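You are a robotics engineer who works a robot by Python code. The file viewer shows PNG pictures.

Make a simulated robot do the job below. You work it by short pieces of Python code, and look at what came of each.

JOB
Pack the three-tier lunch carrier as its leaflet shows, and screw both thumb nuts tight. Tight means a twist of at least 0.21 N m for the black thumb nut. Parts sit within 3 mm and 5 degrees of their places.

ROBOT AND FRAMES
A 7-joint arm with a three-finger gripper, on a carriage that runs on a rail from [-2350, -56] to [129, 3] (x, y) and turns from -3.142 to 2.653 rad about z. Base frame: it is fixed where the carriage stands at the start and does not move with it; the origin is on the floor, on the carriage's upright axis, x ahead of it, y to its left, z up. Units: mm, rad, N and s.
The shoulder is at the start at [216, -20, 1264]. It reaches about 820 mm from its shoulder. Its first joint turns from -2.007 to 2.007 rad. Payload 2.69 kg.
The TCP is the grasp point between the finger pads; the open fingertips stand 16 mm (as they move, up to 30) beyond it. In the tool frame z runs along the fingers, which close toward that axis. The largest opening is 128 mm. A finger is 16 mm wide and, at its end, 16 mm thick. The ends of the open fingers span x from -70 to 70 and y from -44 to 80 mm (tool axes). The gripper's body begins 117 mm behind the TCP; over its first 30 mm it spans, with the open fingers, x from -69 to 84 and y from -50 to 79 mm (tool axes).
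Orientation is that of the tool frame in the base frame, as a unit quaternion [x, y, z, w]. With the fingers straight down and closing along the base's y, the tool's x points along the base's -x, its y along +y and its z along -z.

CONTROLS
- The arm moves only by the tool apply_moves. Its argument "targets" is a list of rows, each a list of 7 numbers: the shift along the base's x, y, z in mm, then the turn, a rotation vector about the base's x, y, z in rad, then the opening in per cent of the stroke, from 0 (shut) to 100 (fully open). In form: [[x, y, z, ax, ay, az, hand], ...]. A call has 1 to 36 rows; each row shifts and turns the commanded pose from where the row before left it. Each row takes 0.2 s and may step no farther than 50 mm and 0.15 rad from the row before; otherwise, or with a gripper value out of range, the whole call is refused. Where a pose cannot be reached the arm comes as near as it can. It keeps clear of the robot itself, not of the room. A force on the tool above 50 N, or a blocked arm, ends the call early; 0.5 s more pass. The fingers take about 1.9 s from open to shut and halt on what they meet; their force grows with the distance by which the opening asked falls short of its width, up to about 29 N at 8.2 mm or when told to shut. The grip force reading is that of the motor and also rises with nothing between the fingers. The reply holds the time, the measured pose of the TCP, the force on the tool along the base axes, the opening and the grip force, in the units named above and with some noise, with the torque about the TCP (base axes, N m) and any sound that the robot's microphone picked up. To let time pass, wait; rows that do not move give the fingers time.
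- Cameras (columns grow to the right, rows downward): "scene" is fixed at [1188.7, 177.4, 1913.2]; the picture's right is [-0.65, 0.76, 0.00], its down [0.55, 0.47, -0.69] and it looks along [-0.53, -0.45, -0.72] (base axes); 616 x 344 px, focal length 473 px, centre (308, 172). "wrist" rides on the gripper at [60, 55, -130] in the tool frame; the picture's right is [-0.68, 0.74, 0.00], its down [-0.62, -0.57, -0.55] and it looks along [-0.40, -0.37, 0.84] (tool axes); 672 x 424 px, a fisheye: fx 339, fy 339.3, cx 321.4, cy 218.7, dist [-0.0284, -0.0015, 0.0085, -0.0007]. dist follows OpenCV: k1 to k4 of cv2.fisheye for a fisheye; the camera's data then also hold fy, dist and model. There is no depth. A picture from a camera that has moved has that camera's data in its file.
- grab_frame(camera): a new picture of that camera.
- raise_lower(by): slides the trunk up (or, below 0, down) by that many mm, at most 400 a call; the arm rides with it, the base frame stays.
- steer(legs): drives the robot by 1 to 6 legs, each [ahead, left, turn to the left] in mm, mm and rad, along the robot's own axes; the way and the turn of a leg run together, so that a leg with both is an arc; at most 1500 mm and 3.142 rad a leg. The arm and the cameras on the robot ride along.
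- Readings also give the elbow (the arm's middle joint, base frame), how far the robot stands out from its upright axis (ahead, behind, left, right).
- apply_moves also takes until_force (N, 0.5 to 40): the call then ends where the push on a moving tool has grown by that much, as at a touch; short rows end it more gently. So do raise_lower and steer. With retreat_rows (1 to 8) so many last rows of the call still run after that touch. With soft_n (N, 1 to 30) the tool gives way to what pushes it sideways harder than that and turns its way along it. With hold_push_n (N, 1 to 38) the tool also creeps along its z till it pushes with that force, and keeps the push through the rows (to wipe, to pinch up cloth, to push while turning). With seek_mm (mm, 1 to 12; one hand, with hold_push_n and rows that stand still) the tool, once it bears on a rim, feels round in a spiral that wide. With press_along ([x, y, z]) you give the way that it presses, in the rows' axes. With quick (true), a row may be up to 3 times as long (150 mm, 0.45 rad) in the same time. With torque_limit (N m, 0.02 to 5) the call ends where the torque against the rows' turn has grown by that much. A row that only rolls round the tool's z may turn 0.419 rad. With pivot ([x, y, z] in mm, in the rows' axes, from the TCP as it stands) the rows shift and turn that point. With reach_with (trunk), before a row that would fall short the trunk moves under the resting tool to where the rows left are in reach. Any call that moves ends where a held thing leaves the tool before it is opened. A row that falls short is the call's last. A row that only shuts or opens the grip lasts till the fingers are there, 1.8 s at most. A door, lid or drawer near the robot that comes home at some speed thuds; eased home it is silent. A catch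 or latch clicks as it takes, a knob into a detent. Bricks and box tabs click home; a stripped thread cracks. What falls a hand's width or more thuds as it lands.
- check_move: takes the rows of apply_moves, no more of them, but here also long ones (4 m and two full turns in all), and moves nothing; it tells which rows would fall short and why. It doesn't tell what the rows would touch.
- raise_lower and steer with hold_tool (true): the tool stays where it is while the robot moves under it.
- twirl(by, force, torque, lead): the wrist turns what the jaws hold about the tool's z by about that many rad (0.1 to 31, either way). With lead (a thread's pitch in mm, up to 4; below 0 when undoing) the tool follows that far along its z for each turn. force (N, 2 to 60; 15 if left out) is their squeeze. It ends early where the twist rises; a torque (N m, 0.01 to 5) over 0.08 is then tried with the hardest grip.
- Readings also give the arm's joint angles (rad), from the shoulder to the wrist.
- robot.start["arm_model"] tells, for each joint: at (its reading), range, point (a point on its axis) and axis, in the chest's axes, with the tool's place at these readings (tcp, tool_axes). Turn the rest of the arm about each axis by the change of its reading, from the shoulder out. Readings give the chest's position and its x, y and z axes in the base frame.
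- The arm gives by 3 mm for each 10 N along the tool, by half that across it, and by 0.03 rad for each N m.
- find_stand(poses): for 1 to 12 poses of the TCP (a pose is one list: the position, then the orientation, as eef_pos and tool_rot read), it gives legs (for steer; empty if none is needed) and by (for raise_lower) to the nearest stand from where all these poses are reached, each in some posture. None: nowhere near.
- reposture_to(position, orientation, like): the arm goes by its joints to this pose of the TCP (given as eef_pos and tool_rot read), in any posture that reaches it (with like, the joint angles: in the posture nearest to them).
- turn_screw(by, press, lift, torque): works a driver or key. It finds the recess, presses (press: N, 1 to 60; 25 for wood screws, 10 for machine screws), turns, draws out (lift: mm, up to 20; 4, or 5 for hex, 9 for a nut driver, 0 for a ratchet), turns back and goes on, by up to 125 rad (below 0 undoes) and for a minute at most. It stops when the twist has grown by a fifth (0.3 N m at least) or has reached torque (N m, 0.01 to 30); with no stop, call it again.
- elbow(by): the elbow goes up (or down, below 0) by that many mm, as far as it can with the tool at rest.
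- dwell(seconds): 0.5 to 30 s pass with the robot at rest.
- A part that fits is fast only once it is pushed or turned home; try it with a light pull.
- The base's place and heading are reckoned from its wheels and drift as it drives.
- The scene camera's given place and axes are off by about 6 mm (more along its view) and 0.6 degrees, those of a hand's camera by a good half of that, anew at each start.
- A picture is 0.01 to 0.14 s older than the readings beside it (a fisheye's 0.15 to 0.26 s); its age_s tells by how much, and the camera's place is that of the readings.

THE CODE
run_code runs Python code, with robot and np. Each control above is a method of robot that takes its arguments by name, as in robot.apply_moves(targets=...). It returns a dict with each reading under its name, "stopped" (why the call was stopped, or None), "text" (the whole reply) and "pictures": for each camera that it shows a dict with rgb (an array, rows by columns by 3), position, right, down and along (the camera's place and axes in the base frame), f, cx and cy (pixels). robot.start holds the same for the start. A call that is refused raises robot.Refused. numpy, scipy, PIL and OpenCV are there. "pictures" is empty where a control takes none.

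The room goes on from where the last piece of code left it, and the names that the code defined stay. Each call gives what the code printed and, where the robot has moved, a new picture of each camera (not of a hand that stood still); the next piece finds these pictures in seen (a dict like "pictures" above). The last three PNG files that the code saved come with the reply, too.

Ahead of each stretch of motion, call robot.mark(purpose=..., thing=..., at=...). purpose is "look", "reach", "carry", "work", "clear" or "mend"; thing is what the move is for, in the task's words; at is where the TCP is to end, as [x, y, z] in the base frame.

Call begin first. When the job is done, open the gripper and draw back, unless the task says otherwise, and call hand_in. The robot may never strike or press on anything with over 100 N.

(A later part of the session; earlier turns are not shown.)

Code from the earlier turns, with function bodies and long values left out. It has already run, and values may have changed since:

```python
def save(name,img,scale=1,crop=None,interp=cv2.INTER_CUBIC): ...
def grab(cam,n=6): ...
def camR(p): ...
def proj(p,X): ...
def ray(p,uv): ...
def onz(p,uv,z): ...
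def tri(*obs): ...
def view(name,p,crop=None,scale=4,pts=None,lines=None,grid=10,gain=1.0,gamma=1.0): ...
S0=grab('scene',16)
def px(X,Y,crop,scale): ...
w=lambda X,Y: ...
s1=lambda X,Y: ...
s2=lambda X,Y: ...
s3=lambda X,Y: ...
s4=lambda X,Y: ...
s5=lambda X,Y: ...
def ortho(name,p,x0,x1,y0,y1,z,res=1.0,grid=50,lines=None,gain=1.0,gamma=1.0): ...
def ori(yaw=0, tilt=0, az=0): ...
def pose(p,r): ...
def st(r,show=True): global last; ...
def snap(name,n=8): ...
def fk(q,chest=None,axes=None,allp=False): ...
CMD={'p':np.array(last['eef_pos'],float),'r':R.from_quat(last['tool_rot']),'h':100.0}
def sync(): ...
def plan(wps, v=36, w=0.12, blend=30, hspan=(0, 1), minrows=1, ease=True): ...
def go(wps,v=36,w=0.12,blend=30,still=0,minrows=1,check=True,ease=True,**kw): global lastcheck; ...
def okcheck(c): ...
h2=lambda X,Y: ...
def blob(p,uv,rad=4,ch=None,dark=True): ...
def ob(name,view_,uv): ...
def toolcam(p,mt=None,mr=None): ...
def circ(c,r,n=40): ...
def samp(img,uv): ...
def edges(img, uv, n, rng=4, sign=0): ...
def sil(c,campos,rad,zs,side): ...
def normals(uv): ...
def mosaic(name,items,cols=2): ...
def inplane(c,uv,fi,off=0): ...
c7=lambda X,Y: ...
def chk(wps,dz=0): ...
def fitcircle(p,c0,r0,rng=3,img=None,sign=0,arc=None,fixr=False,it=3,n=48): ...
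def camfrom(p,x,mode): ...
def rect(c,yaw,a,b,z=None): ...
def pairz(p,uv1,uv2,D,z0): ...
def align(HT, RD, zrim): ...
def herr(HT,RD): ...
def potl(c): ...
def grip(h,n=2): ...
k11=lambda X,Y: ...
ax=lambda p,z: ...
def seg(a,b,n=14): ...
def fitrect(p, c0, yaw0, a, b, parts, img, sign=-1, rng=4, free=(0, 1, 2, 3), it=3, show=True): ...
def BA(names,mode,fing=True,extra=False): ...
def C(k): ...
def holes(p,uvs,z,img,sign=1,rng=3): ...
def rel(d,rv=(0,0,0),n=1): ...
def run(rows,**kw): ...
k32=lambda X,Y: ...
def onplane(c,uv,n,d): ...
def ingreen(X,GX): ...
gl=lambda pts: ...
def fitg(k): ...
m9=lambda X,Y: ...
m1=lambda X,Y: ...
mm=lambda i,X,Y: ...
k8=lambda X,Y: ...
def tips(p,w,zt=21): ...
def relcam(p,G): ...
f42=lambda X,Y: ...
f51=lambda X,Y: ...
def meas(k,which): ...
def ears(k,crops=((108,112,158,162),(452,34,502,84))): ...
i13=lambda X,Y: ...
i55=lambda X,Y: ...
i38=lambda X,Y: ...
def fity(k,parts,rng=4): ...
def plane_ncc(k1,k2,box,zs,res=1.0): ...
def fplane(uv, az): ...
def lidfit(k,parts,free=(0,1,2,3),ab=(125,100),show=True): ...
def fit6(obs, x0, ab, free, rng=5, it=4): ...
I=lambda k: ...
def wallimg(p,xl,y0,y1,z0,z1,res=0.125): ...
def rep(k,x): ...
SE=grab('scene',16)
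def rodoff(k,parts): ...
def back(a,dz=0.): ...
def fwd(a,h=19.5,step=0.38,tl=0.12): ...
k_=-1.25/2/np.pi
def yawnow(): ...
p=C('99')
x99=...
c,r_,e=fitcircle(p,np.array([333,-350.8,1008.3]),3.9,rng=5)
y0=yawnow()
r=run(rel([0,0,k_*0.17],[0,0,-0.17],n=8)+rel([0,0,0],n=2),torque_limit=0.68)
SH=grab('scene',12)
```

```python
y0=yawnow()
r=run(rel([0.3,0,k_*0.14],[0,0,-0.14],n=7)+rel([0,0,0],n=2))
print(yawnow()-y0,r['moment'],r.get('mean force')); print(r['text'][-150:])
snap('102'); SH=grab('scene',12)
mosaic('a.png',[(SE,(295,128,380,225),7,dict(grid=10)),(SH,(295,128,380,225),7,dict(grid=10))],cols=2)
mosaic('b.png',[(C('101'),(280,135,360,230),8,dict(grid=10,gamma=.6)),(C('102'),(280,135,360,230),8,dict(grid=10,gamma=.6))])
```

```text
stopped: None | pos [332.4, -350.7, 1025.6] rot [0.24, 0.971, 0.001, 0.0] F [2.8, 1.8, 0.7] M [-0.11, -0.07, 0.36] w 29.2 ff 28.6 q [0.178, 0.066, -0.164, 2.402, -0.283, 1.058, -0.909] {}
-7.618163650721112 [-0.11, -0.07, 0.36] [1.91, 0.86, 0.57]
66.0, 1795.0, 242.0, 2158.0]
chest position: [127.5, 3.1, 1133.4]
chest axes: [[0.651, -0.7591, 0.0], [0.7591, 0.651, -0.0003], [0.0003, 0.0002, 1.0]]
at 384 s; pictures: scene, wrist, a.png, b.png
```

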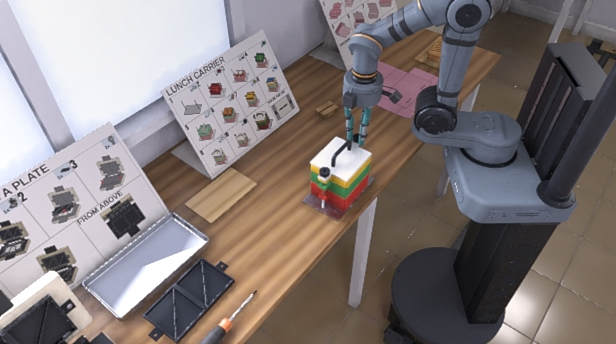

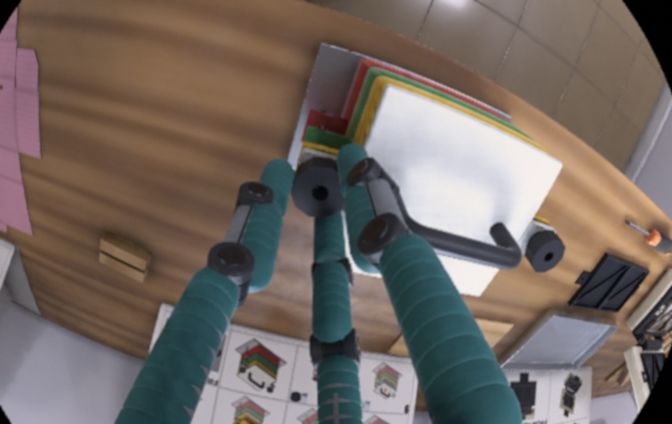

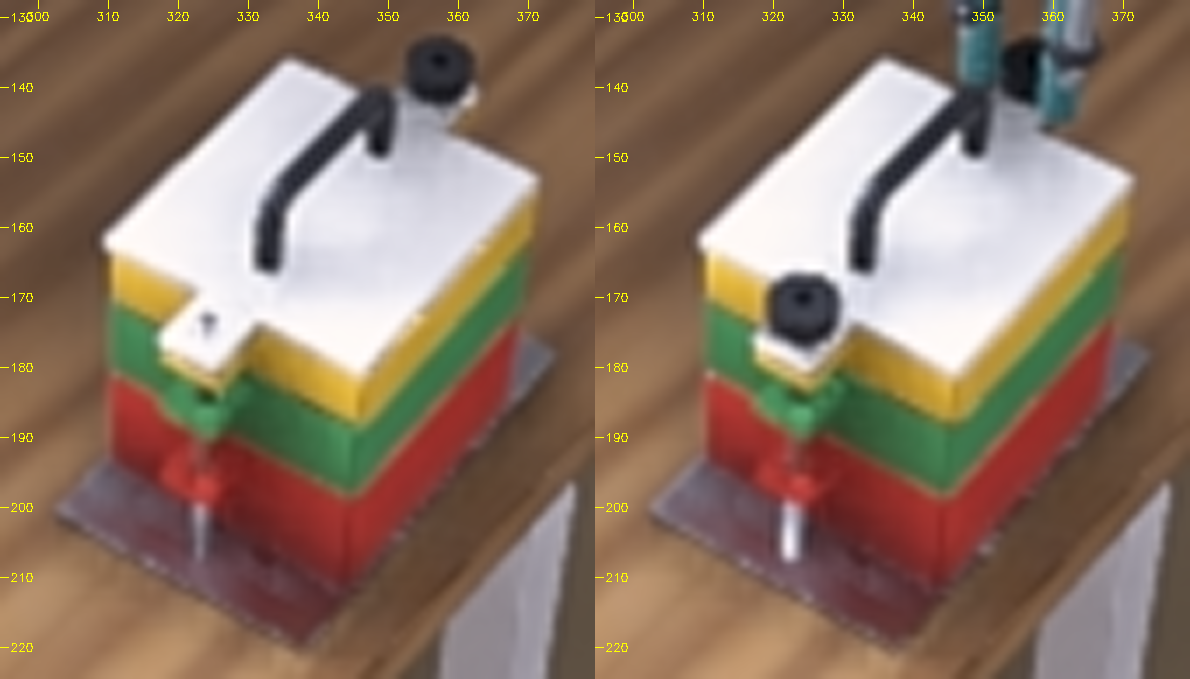

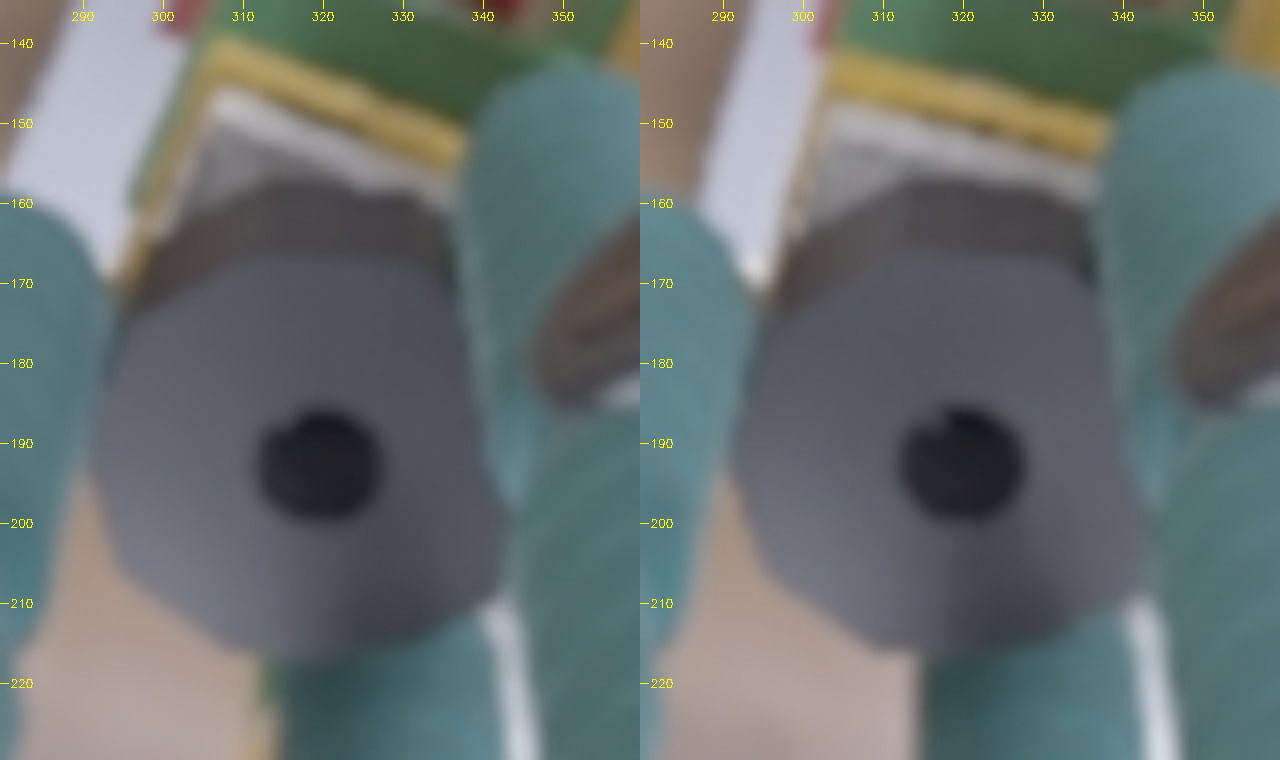

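```python
robot.mark(purpose='clear',thing='first black thumb nut',at=[333,-350.7,1076])
r=grip(32,1); sync()
robot.mark(purpose='reach',thing='second black thumb nut',at=[497,-340,1025.5])
r=go([((332.6,-350.7,1078),ori(-32),35),((497,-340,1078),ori(-84),35),((497,-340,1026),ori(-88),31)],v=30,w=0.13,blend=22,still=2)
snap('103'); p=C('103'); print(p['tcp'],p['eef'],p['rot'].apply([0,0,1]))
c,r_,e=fitcircle(p,np.array([497,-340,1007]),3.9,rng=5); d=c-p['tcp']-p['rot'].apply([-0.35,-0.25,18]); print('hole',c,r_,e,'rel',d)
view('b.png',p,(240,110,400,270),6,lines=[circ(c,15)],gamma=0.8,grid=20)
```

```text
stopped: None | pos [332.0, -350.4, 1025.9] rot [0.245, 0.97, 0.002, 0.001] F [0.2, -0.3, -0.2] M [-0.03, -0.02, -0.02] w 41.2 ff 0.0 q [0.18, 0.068, -0.164, 2.402, -0.283, 1.058, -0.902] {}
stopped: None | pos [497.1, -338.1, 1025.1] rot [0.693, 0.721, -0.002, -0.002] F [-1.4, 0.1, 0.0] M [0.03, -0.02, -0.02] w 39.4 ff 0.0 q [-0.309, 0.262, 0.162, 2.026, -0.309, 1.121, 0.417] {}
[ 497.564 -337.803 1025.875] [ 497.1 -338.1 1025.1] [-0.006 -0.001 -1.   ]
hole [ 495.298 -340.451 1007.   ] 4.105060904648995 0.04351275126518228 rel [-1.931 -2.278 -0.877]
at 388 s; pictures: scene, wrist, b.png
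```

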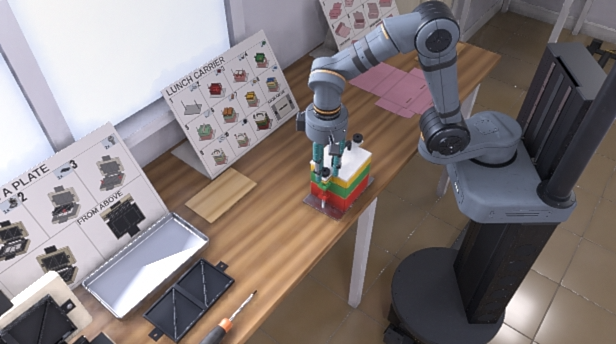

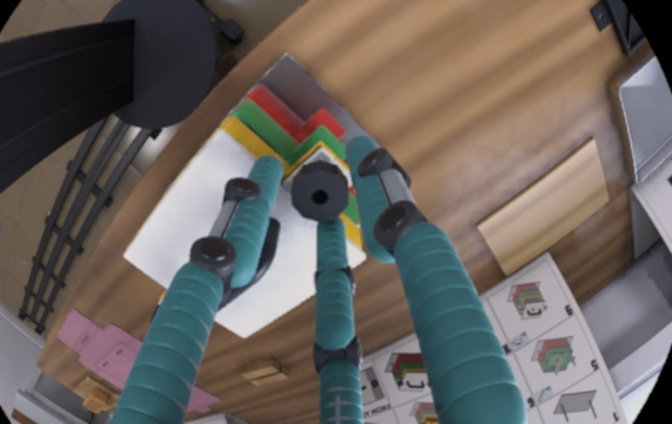

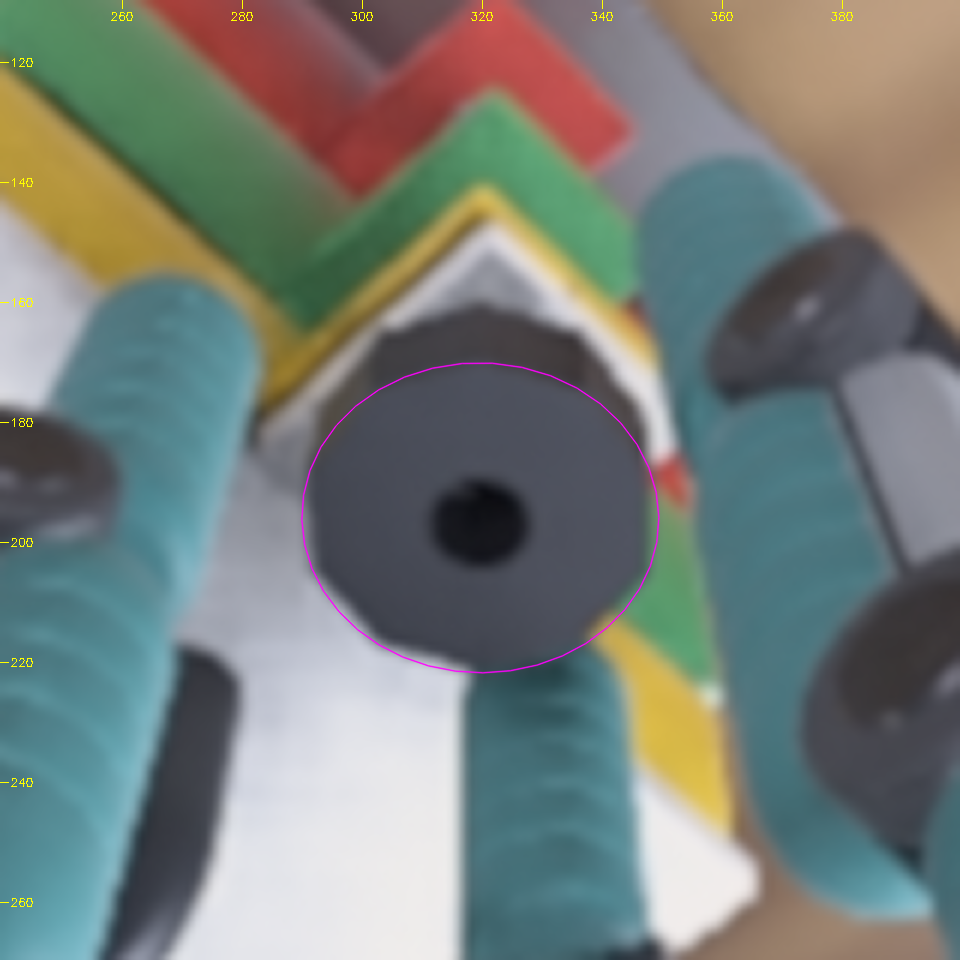

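```python
robot.mark(purpose='work',thing='second black thumb nut',at=[496,-339.8,1025.5])
y0=yawnow(); CMD['h']=0.
r=run([[-1.4,-1.8,0,0,-0.003,0,27.],[0,0,0,0,0,0,0.]]+rel([0,0,0],[0,0,-0.06],n=4)+rel([0,0,0],n=2))
print(yawnow()-y0,r['moment'],r.get('mean force')); print(r['text'][-150:])
SH=grab('scene',12)
mosaic('a.png',[(SE,(295,128,380,225),7,dict(grid=10)),(SH,(295,128,380,225),7,dict(grid=10))],cols=2)
```

```text
stopped: None | pos [495.7, -339.7, 1025.9] rot [0.711, 0.703, 0.002, -0.001] F [0.6, 3.3, 0.1] M [0.02, 0.02, 0.34] w 28.9 ff 28.9 q [-0.304, 0.274, 0.164, 2.023, -0.298, 1.122, 0.44] {}
-2.9169745229810644 [0.02, 0.02, 0.34] [0.54, 3.21, -0.14]
0, 1795.0, 242.0, 2158.0]
chest position: [127.4, 3.2, 1133.5]
chest axes: [[0.651, -0.7591, 0.0001], [0.7591, 0.651, -0.0004], [0.0002, 0.0003, 1.0]]
at 390 s; pictures: scene, wrist, a.png
```

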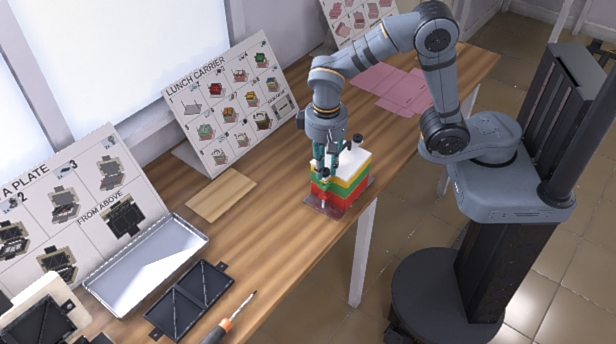

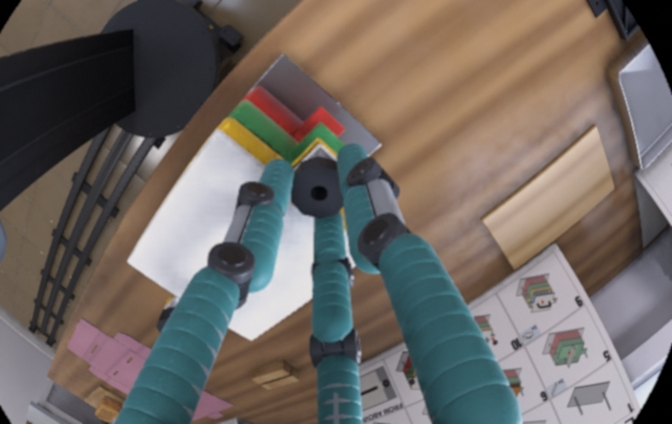

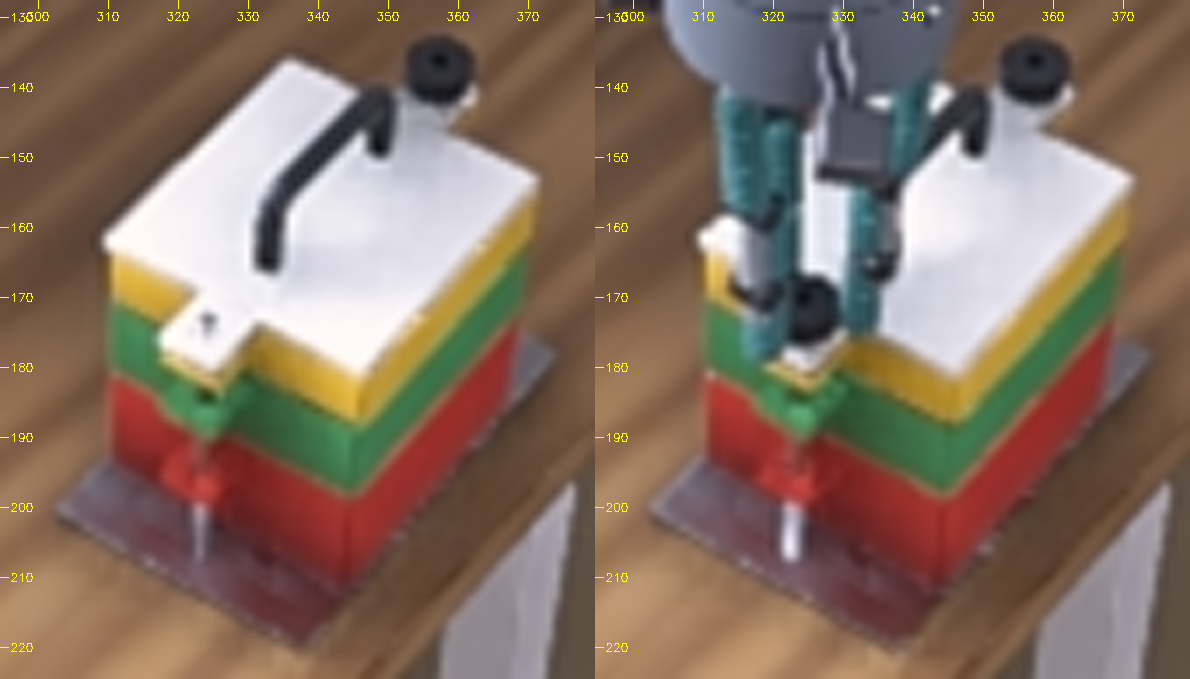

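```python
robot.mark(purpose='clear',thing='lunch carrier',at=[490,-350,1200])
r=grip(34,1); sync()
r=go([((495.7,-339.7,1085),None,60),((490,-350,1200),None,100)],v=30,still=3)
snap('104'); SZ=grab('scene',12); p=C('104')
mosaic('a.png',[(S0,None,1.6,dict(grid=100)),(SZ,None,1.6,dict(grid=100))],cols=1)
u=proj(p,[415,-345,960])[0]
mosaic('b.png',[(SZ,(295,125,380,225),7,dict(grid=10)),(p,(u[0]-100,u[1]-100,u[0]+100,u[1]+100),3.5,dict(grid=20))],cols=2)
```

```text
stopped: None | pos [496.9, -340.5, 1026.3] rot [0.717, 0.697, 0.003, -0.001] F [-0.1, 0.2, 0.1] M [0.0, 0.0, 0.0] w 43.8 ff 0.1 q [-0.304, 0.278, 0.166, 2.014, -0.3, 1.129, 0.454] {}
stopped: None | pos [487.7, -350.6, 1202.2] rot [0.718, 0.696, 0.002, 0.002] F [0.0, 0.2, 0.4] M [0.0, 0.04, 0.03] w 127.7 ff 0.0 q [-0.18, 0.127, 0.093, 1.349, -0.71, 2.096, 0.075] {}
at 393 s; pictures: scene, wrist, a.png, b.png
```

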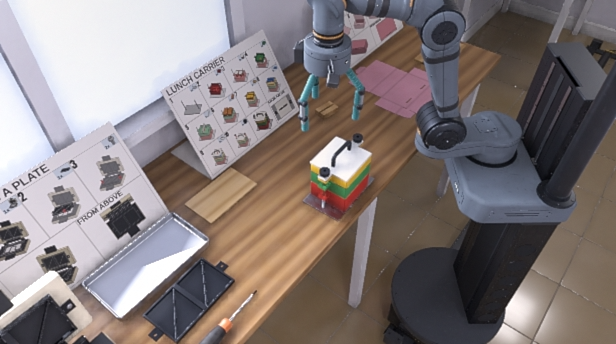

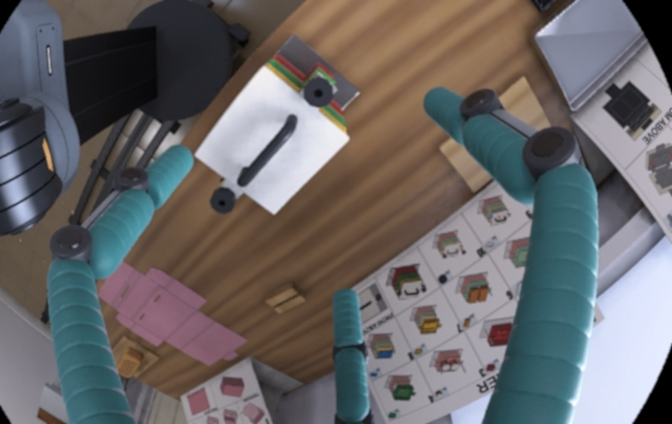

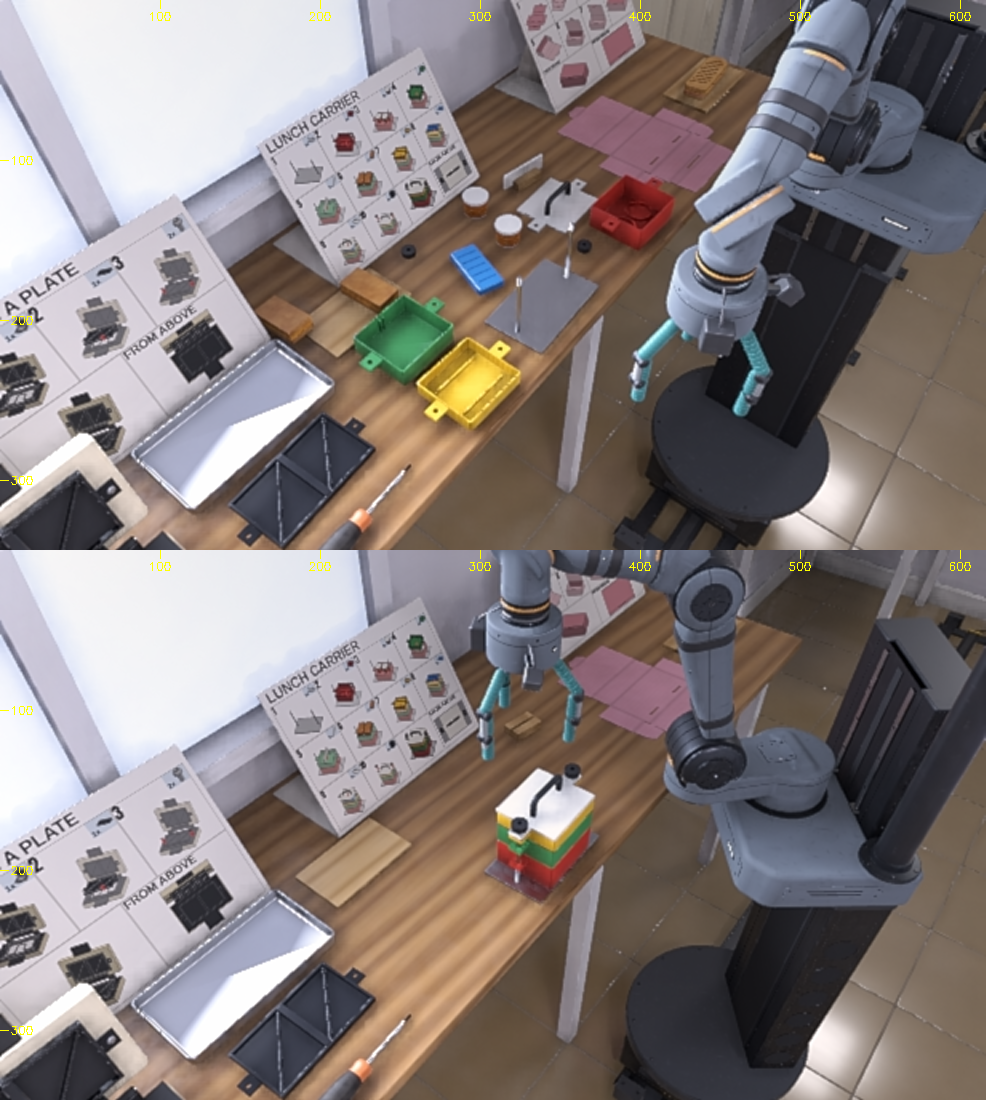

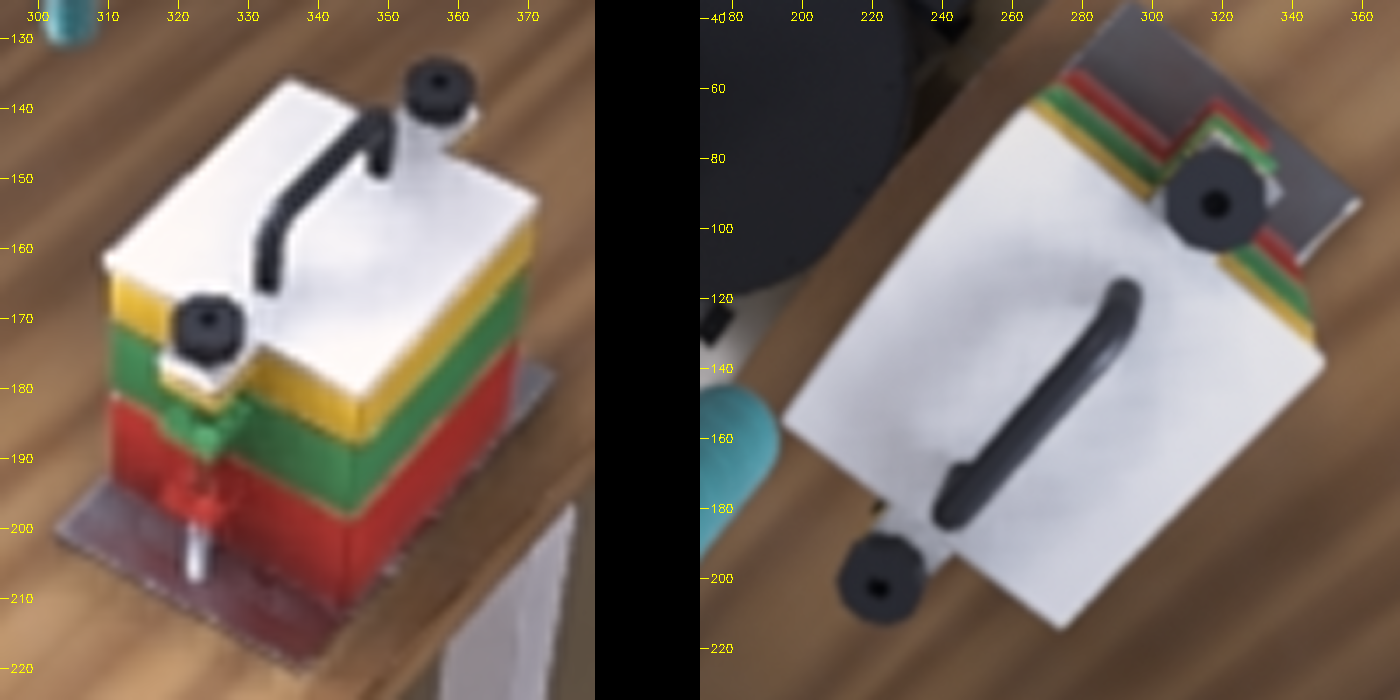

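Request:
hand_in()

```text
Handed in.
```

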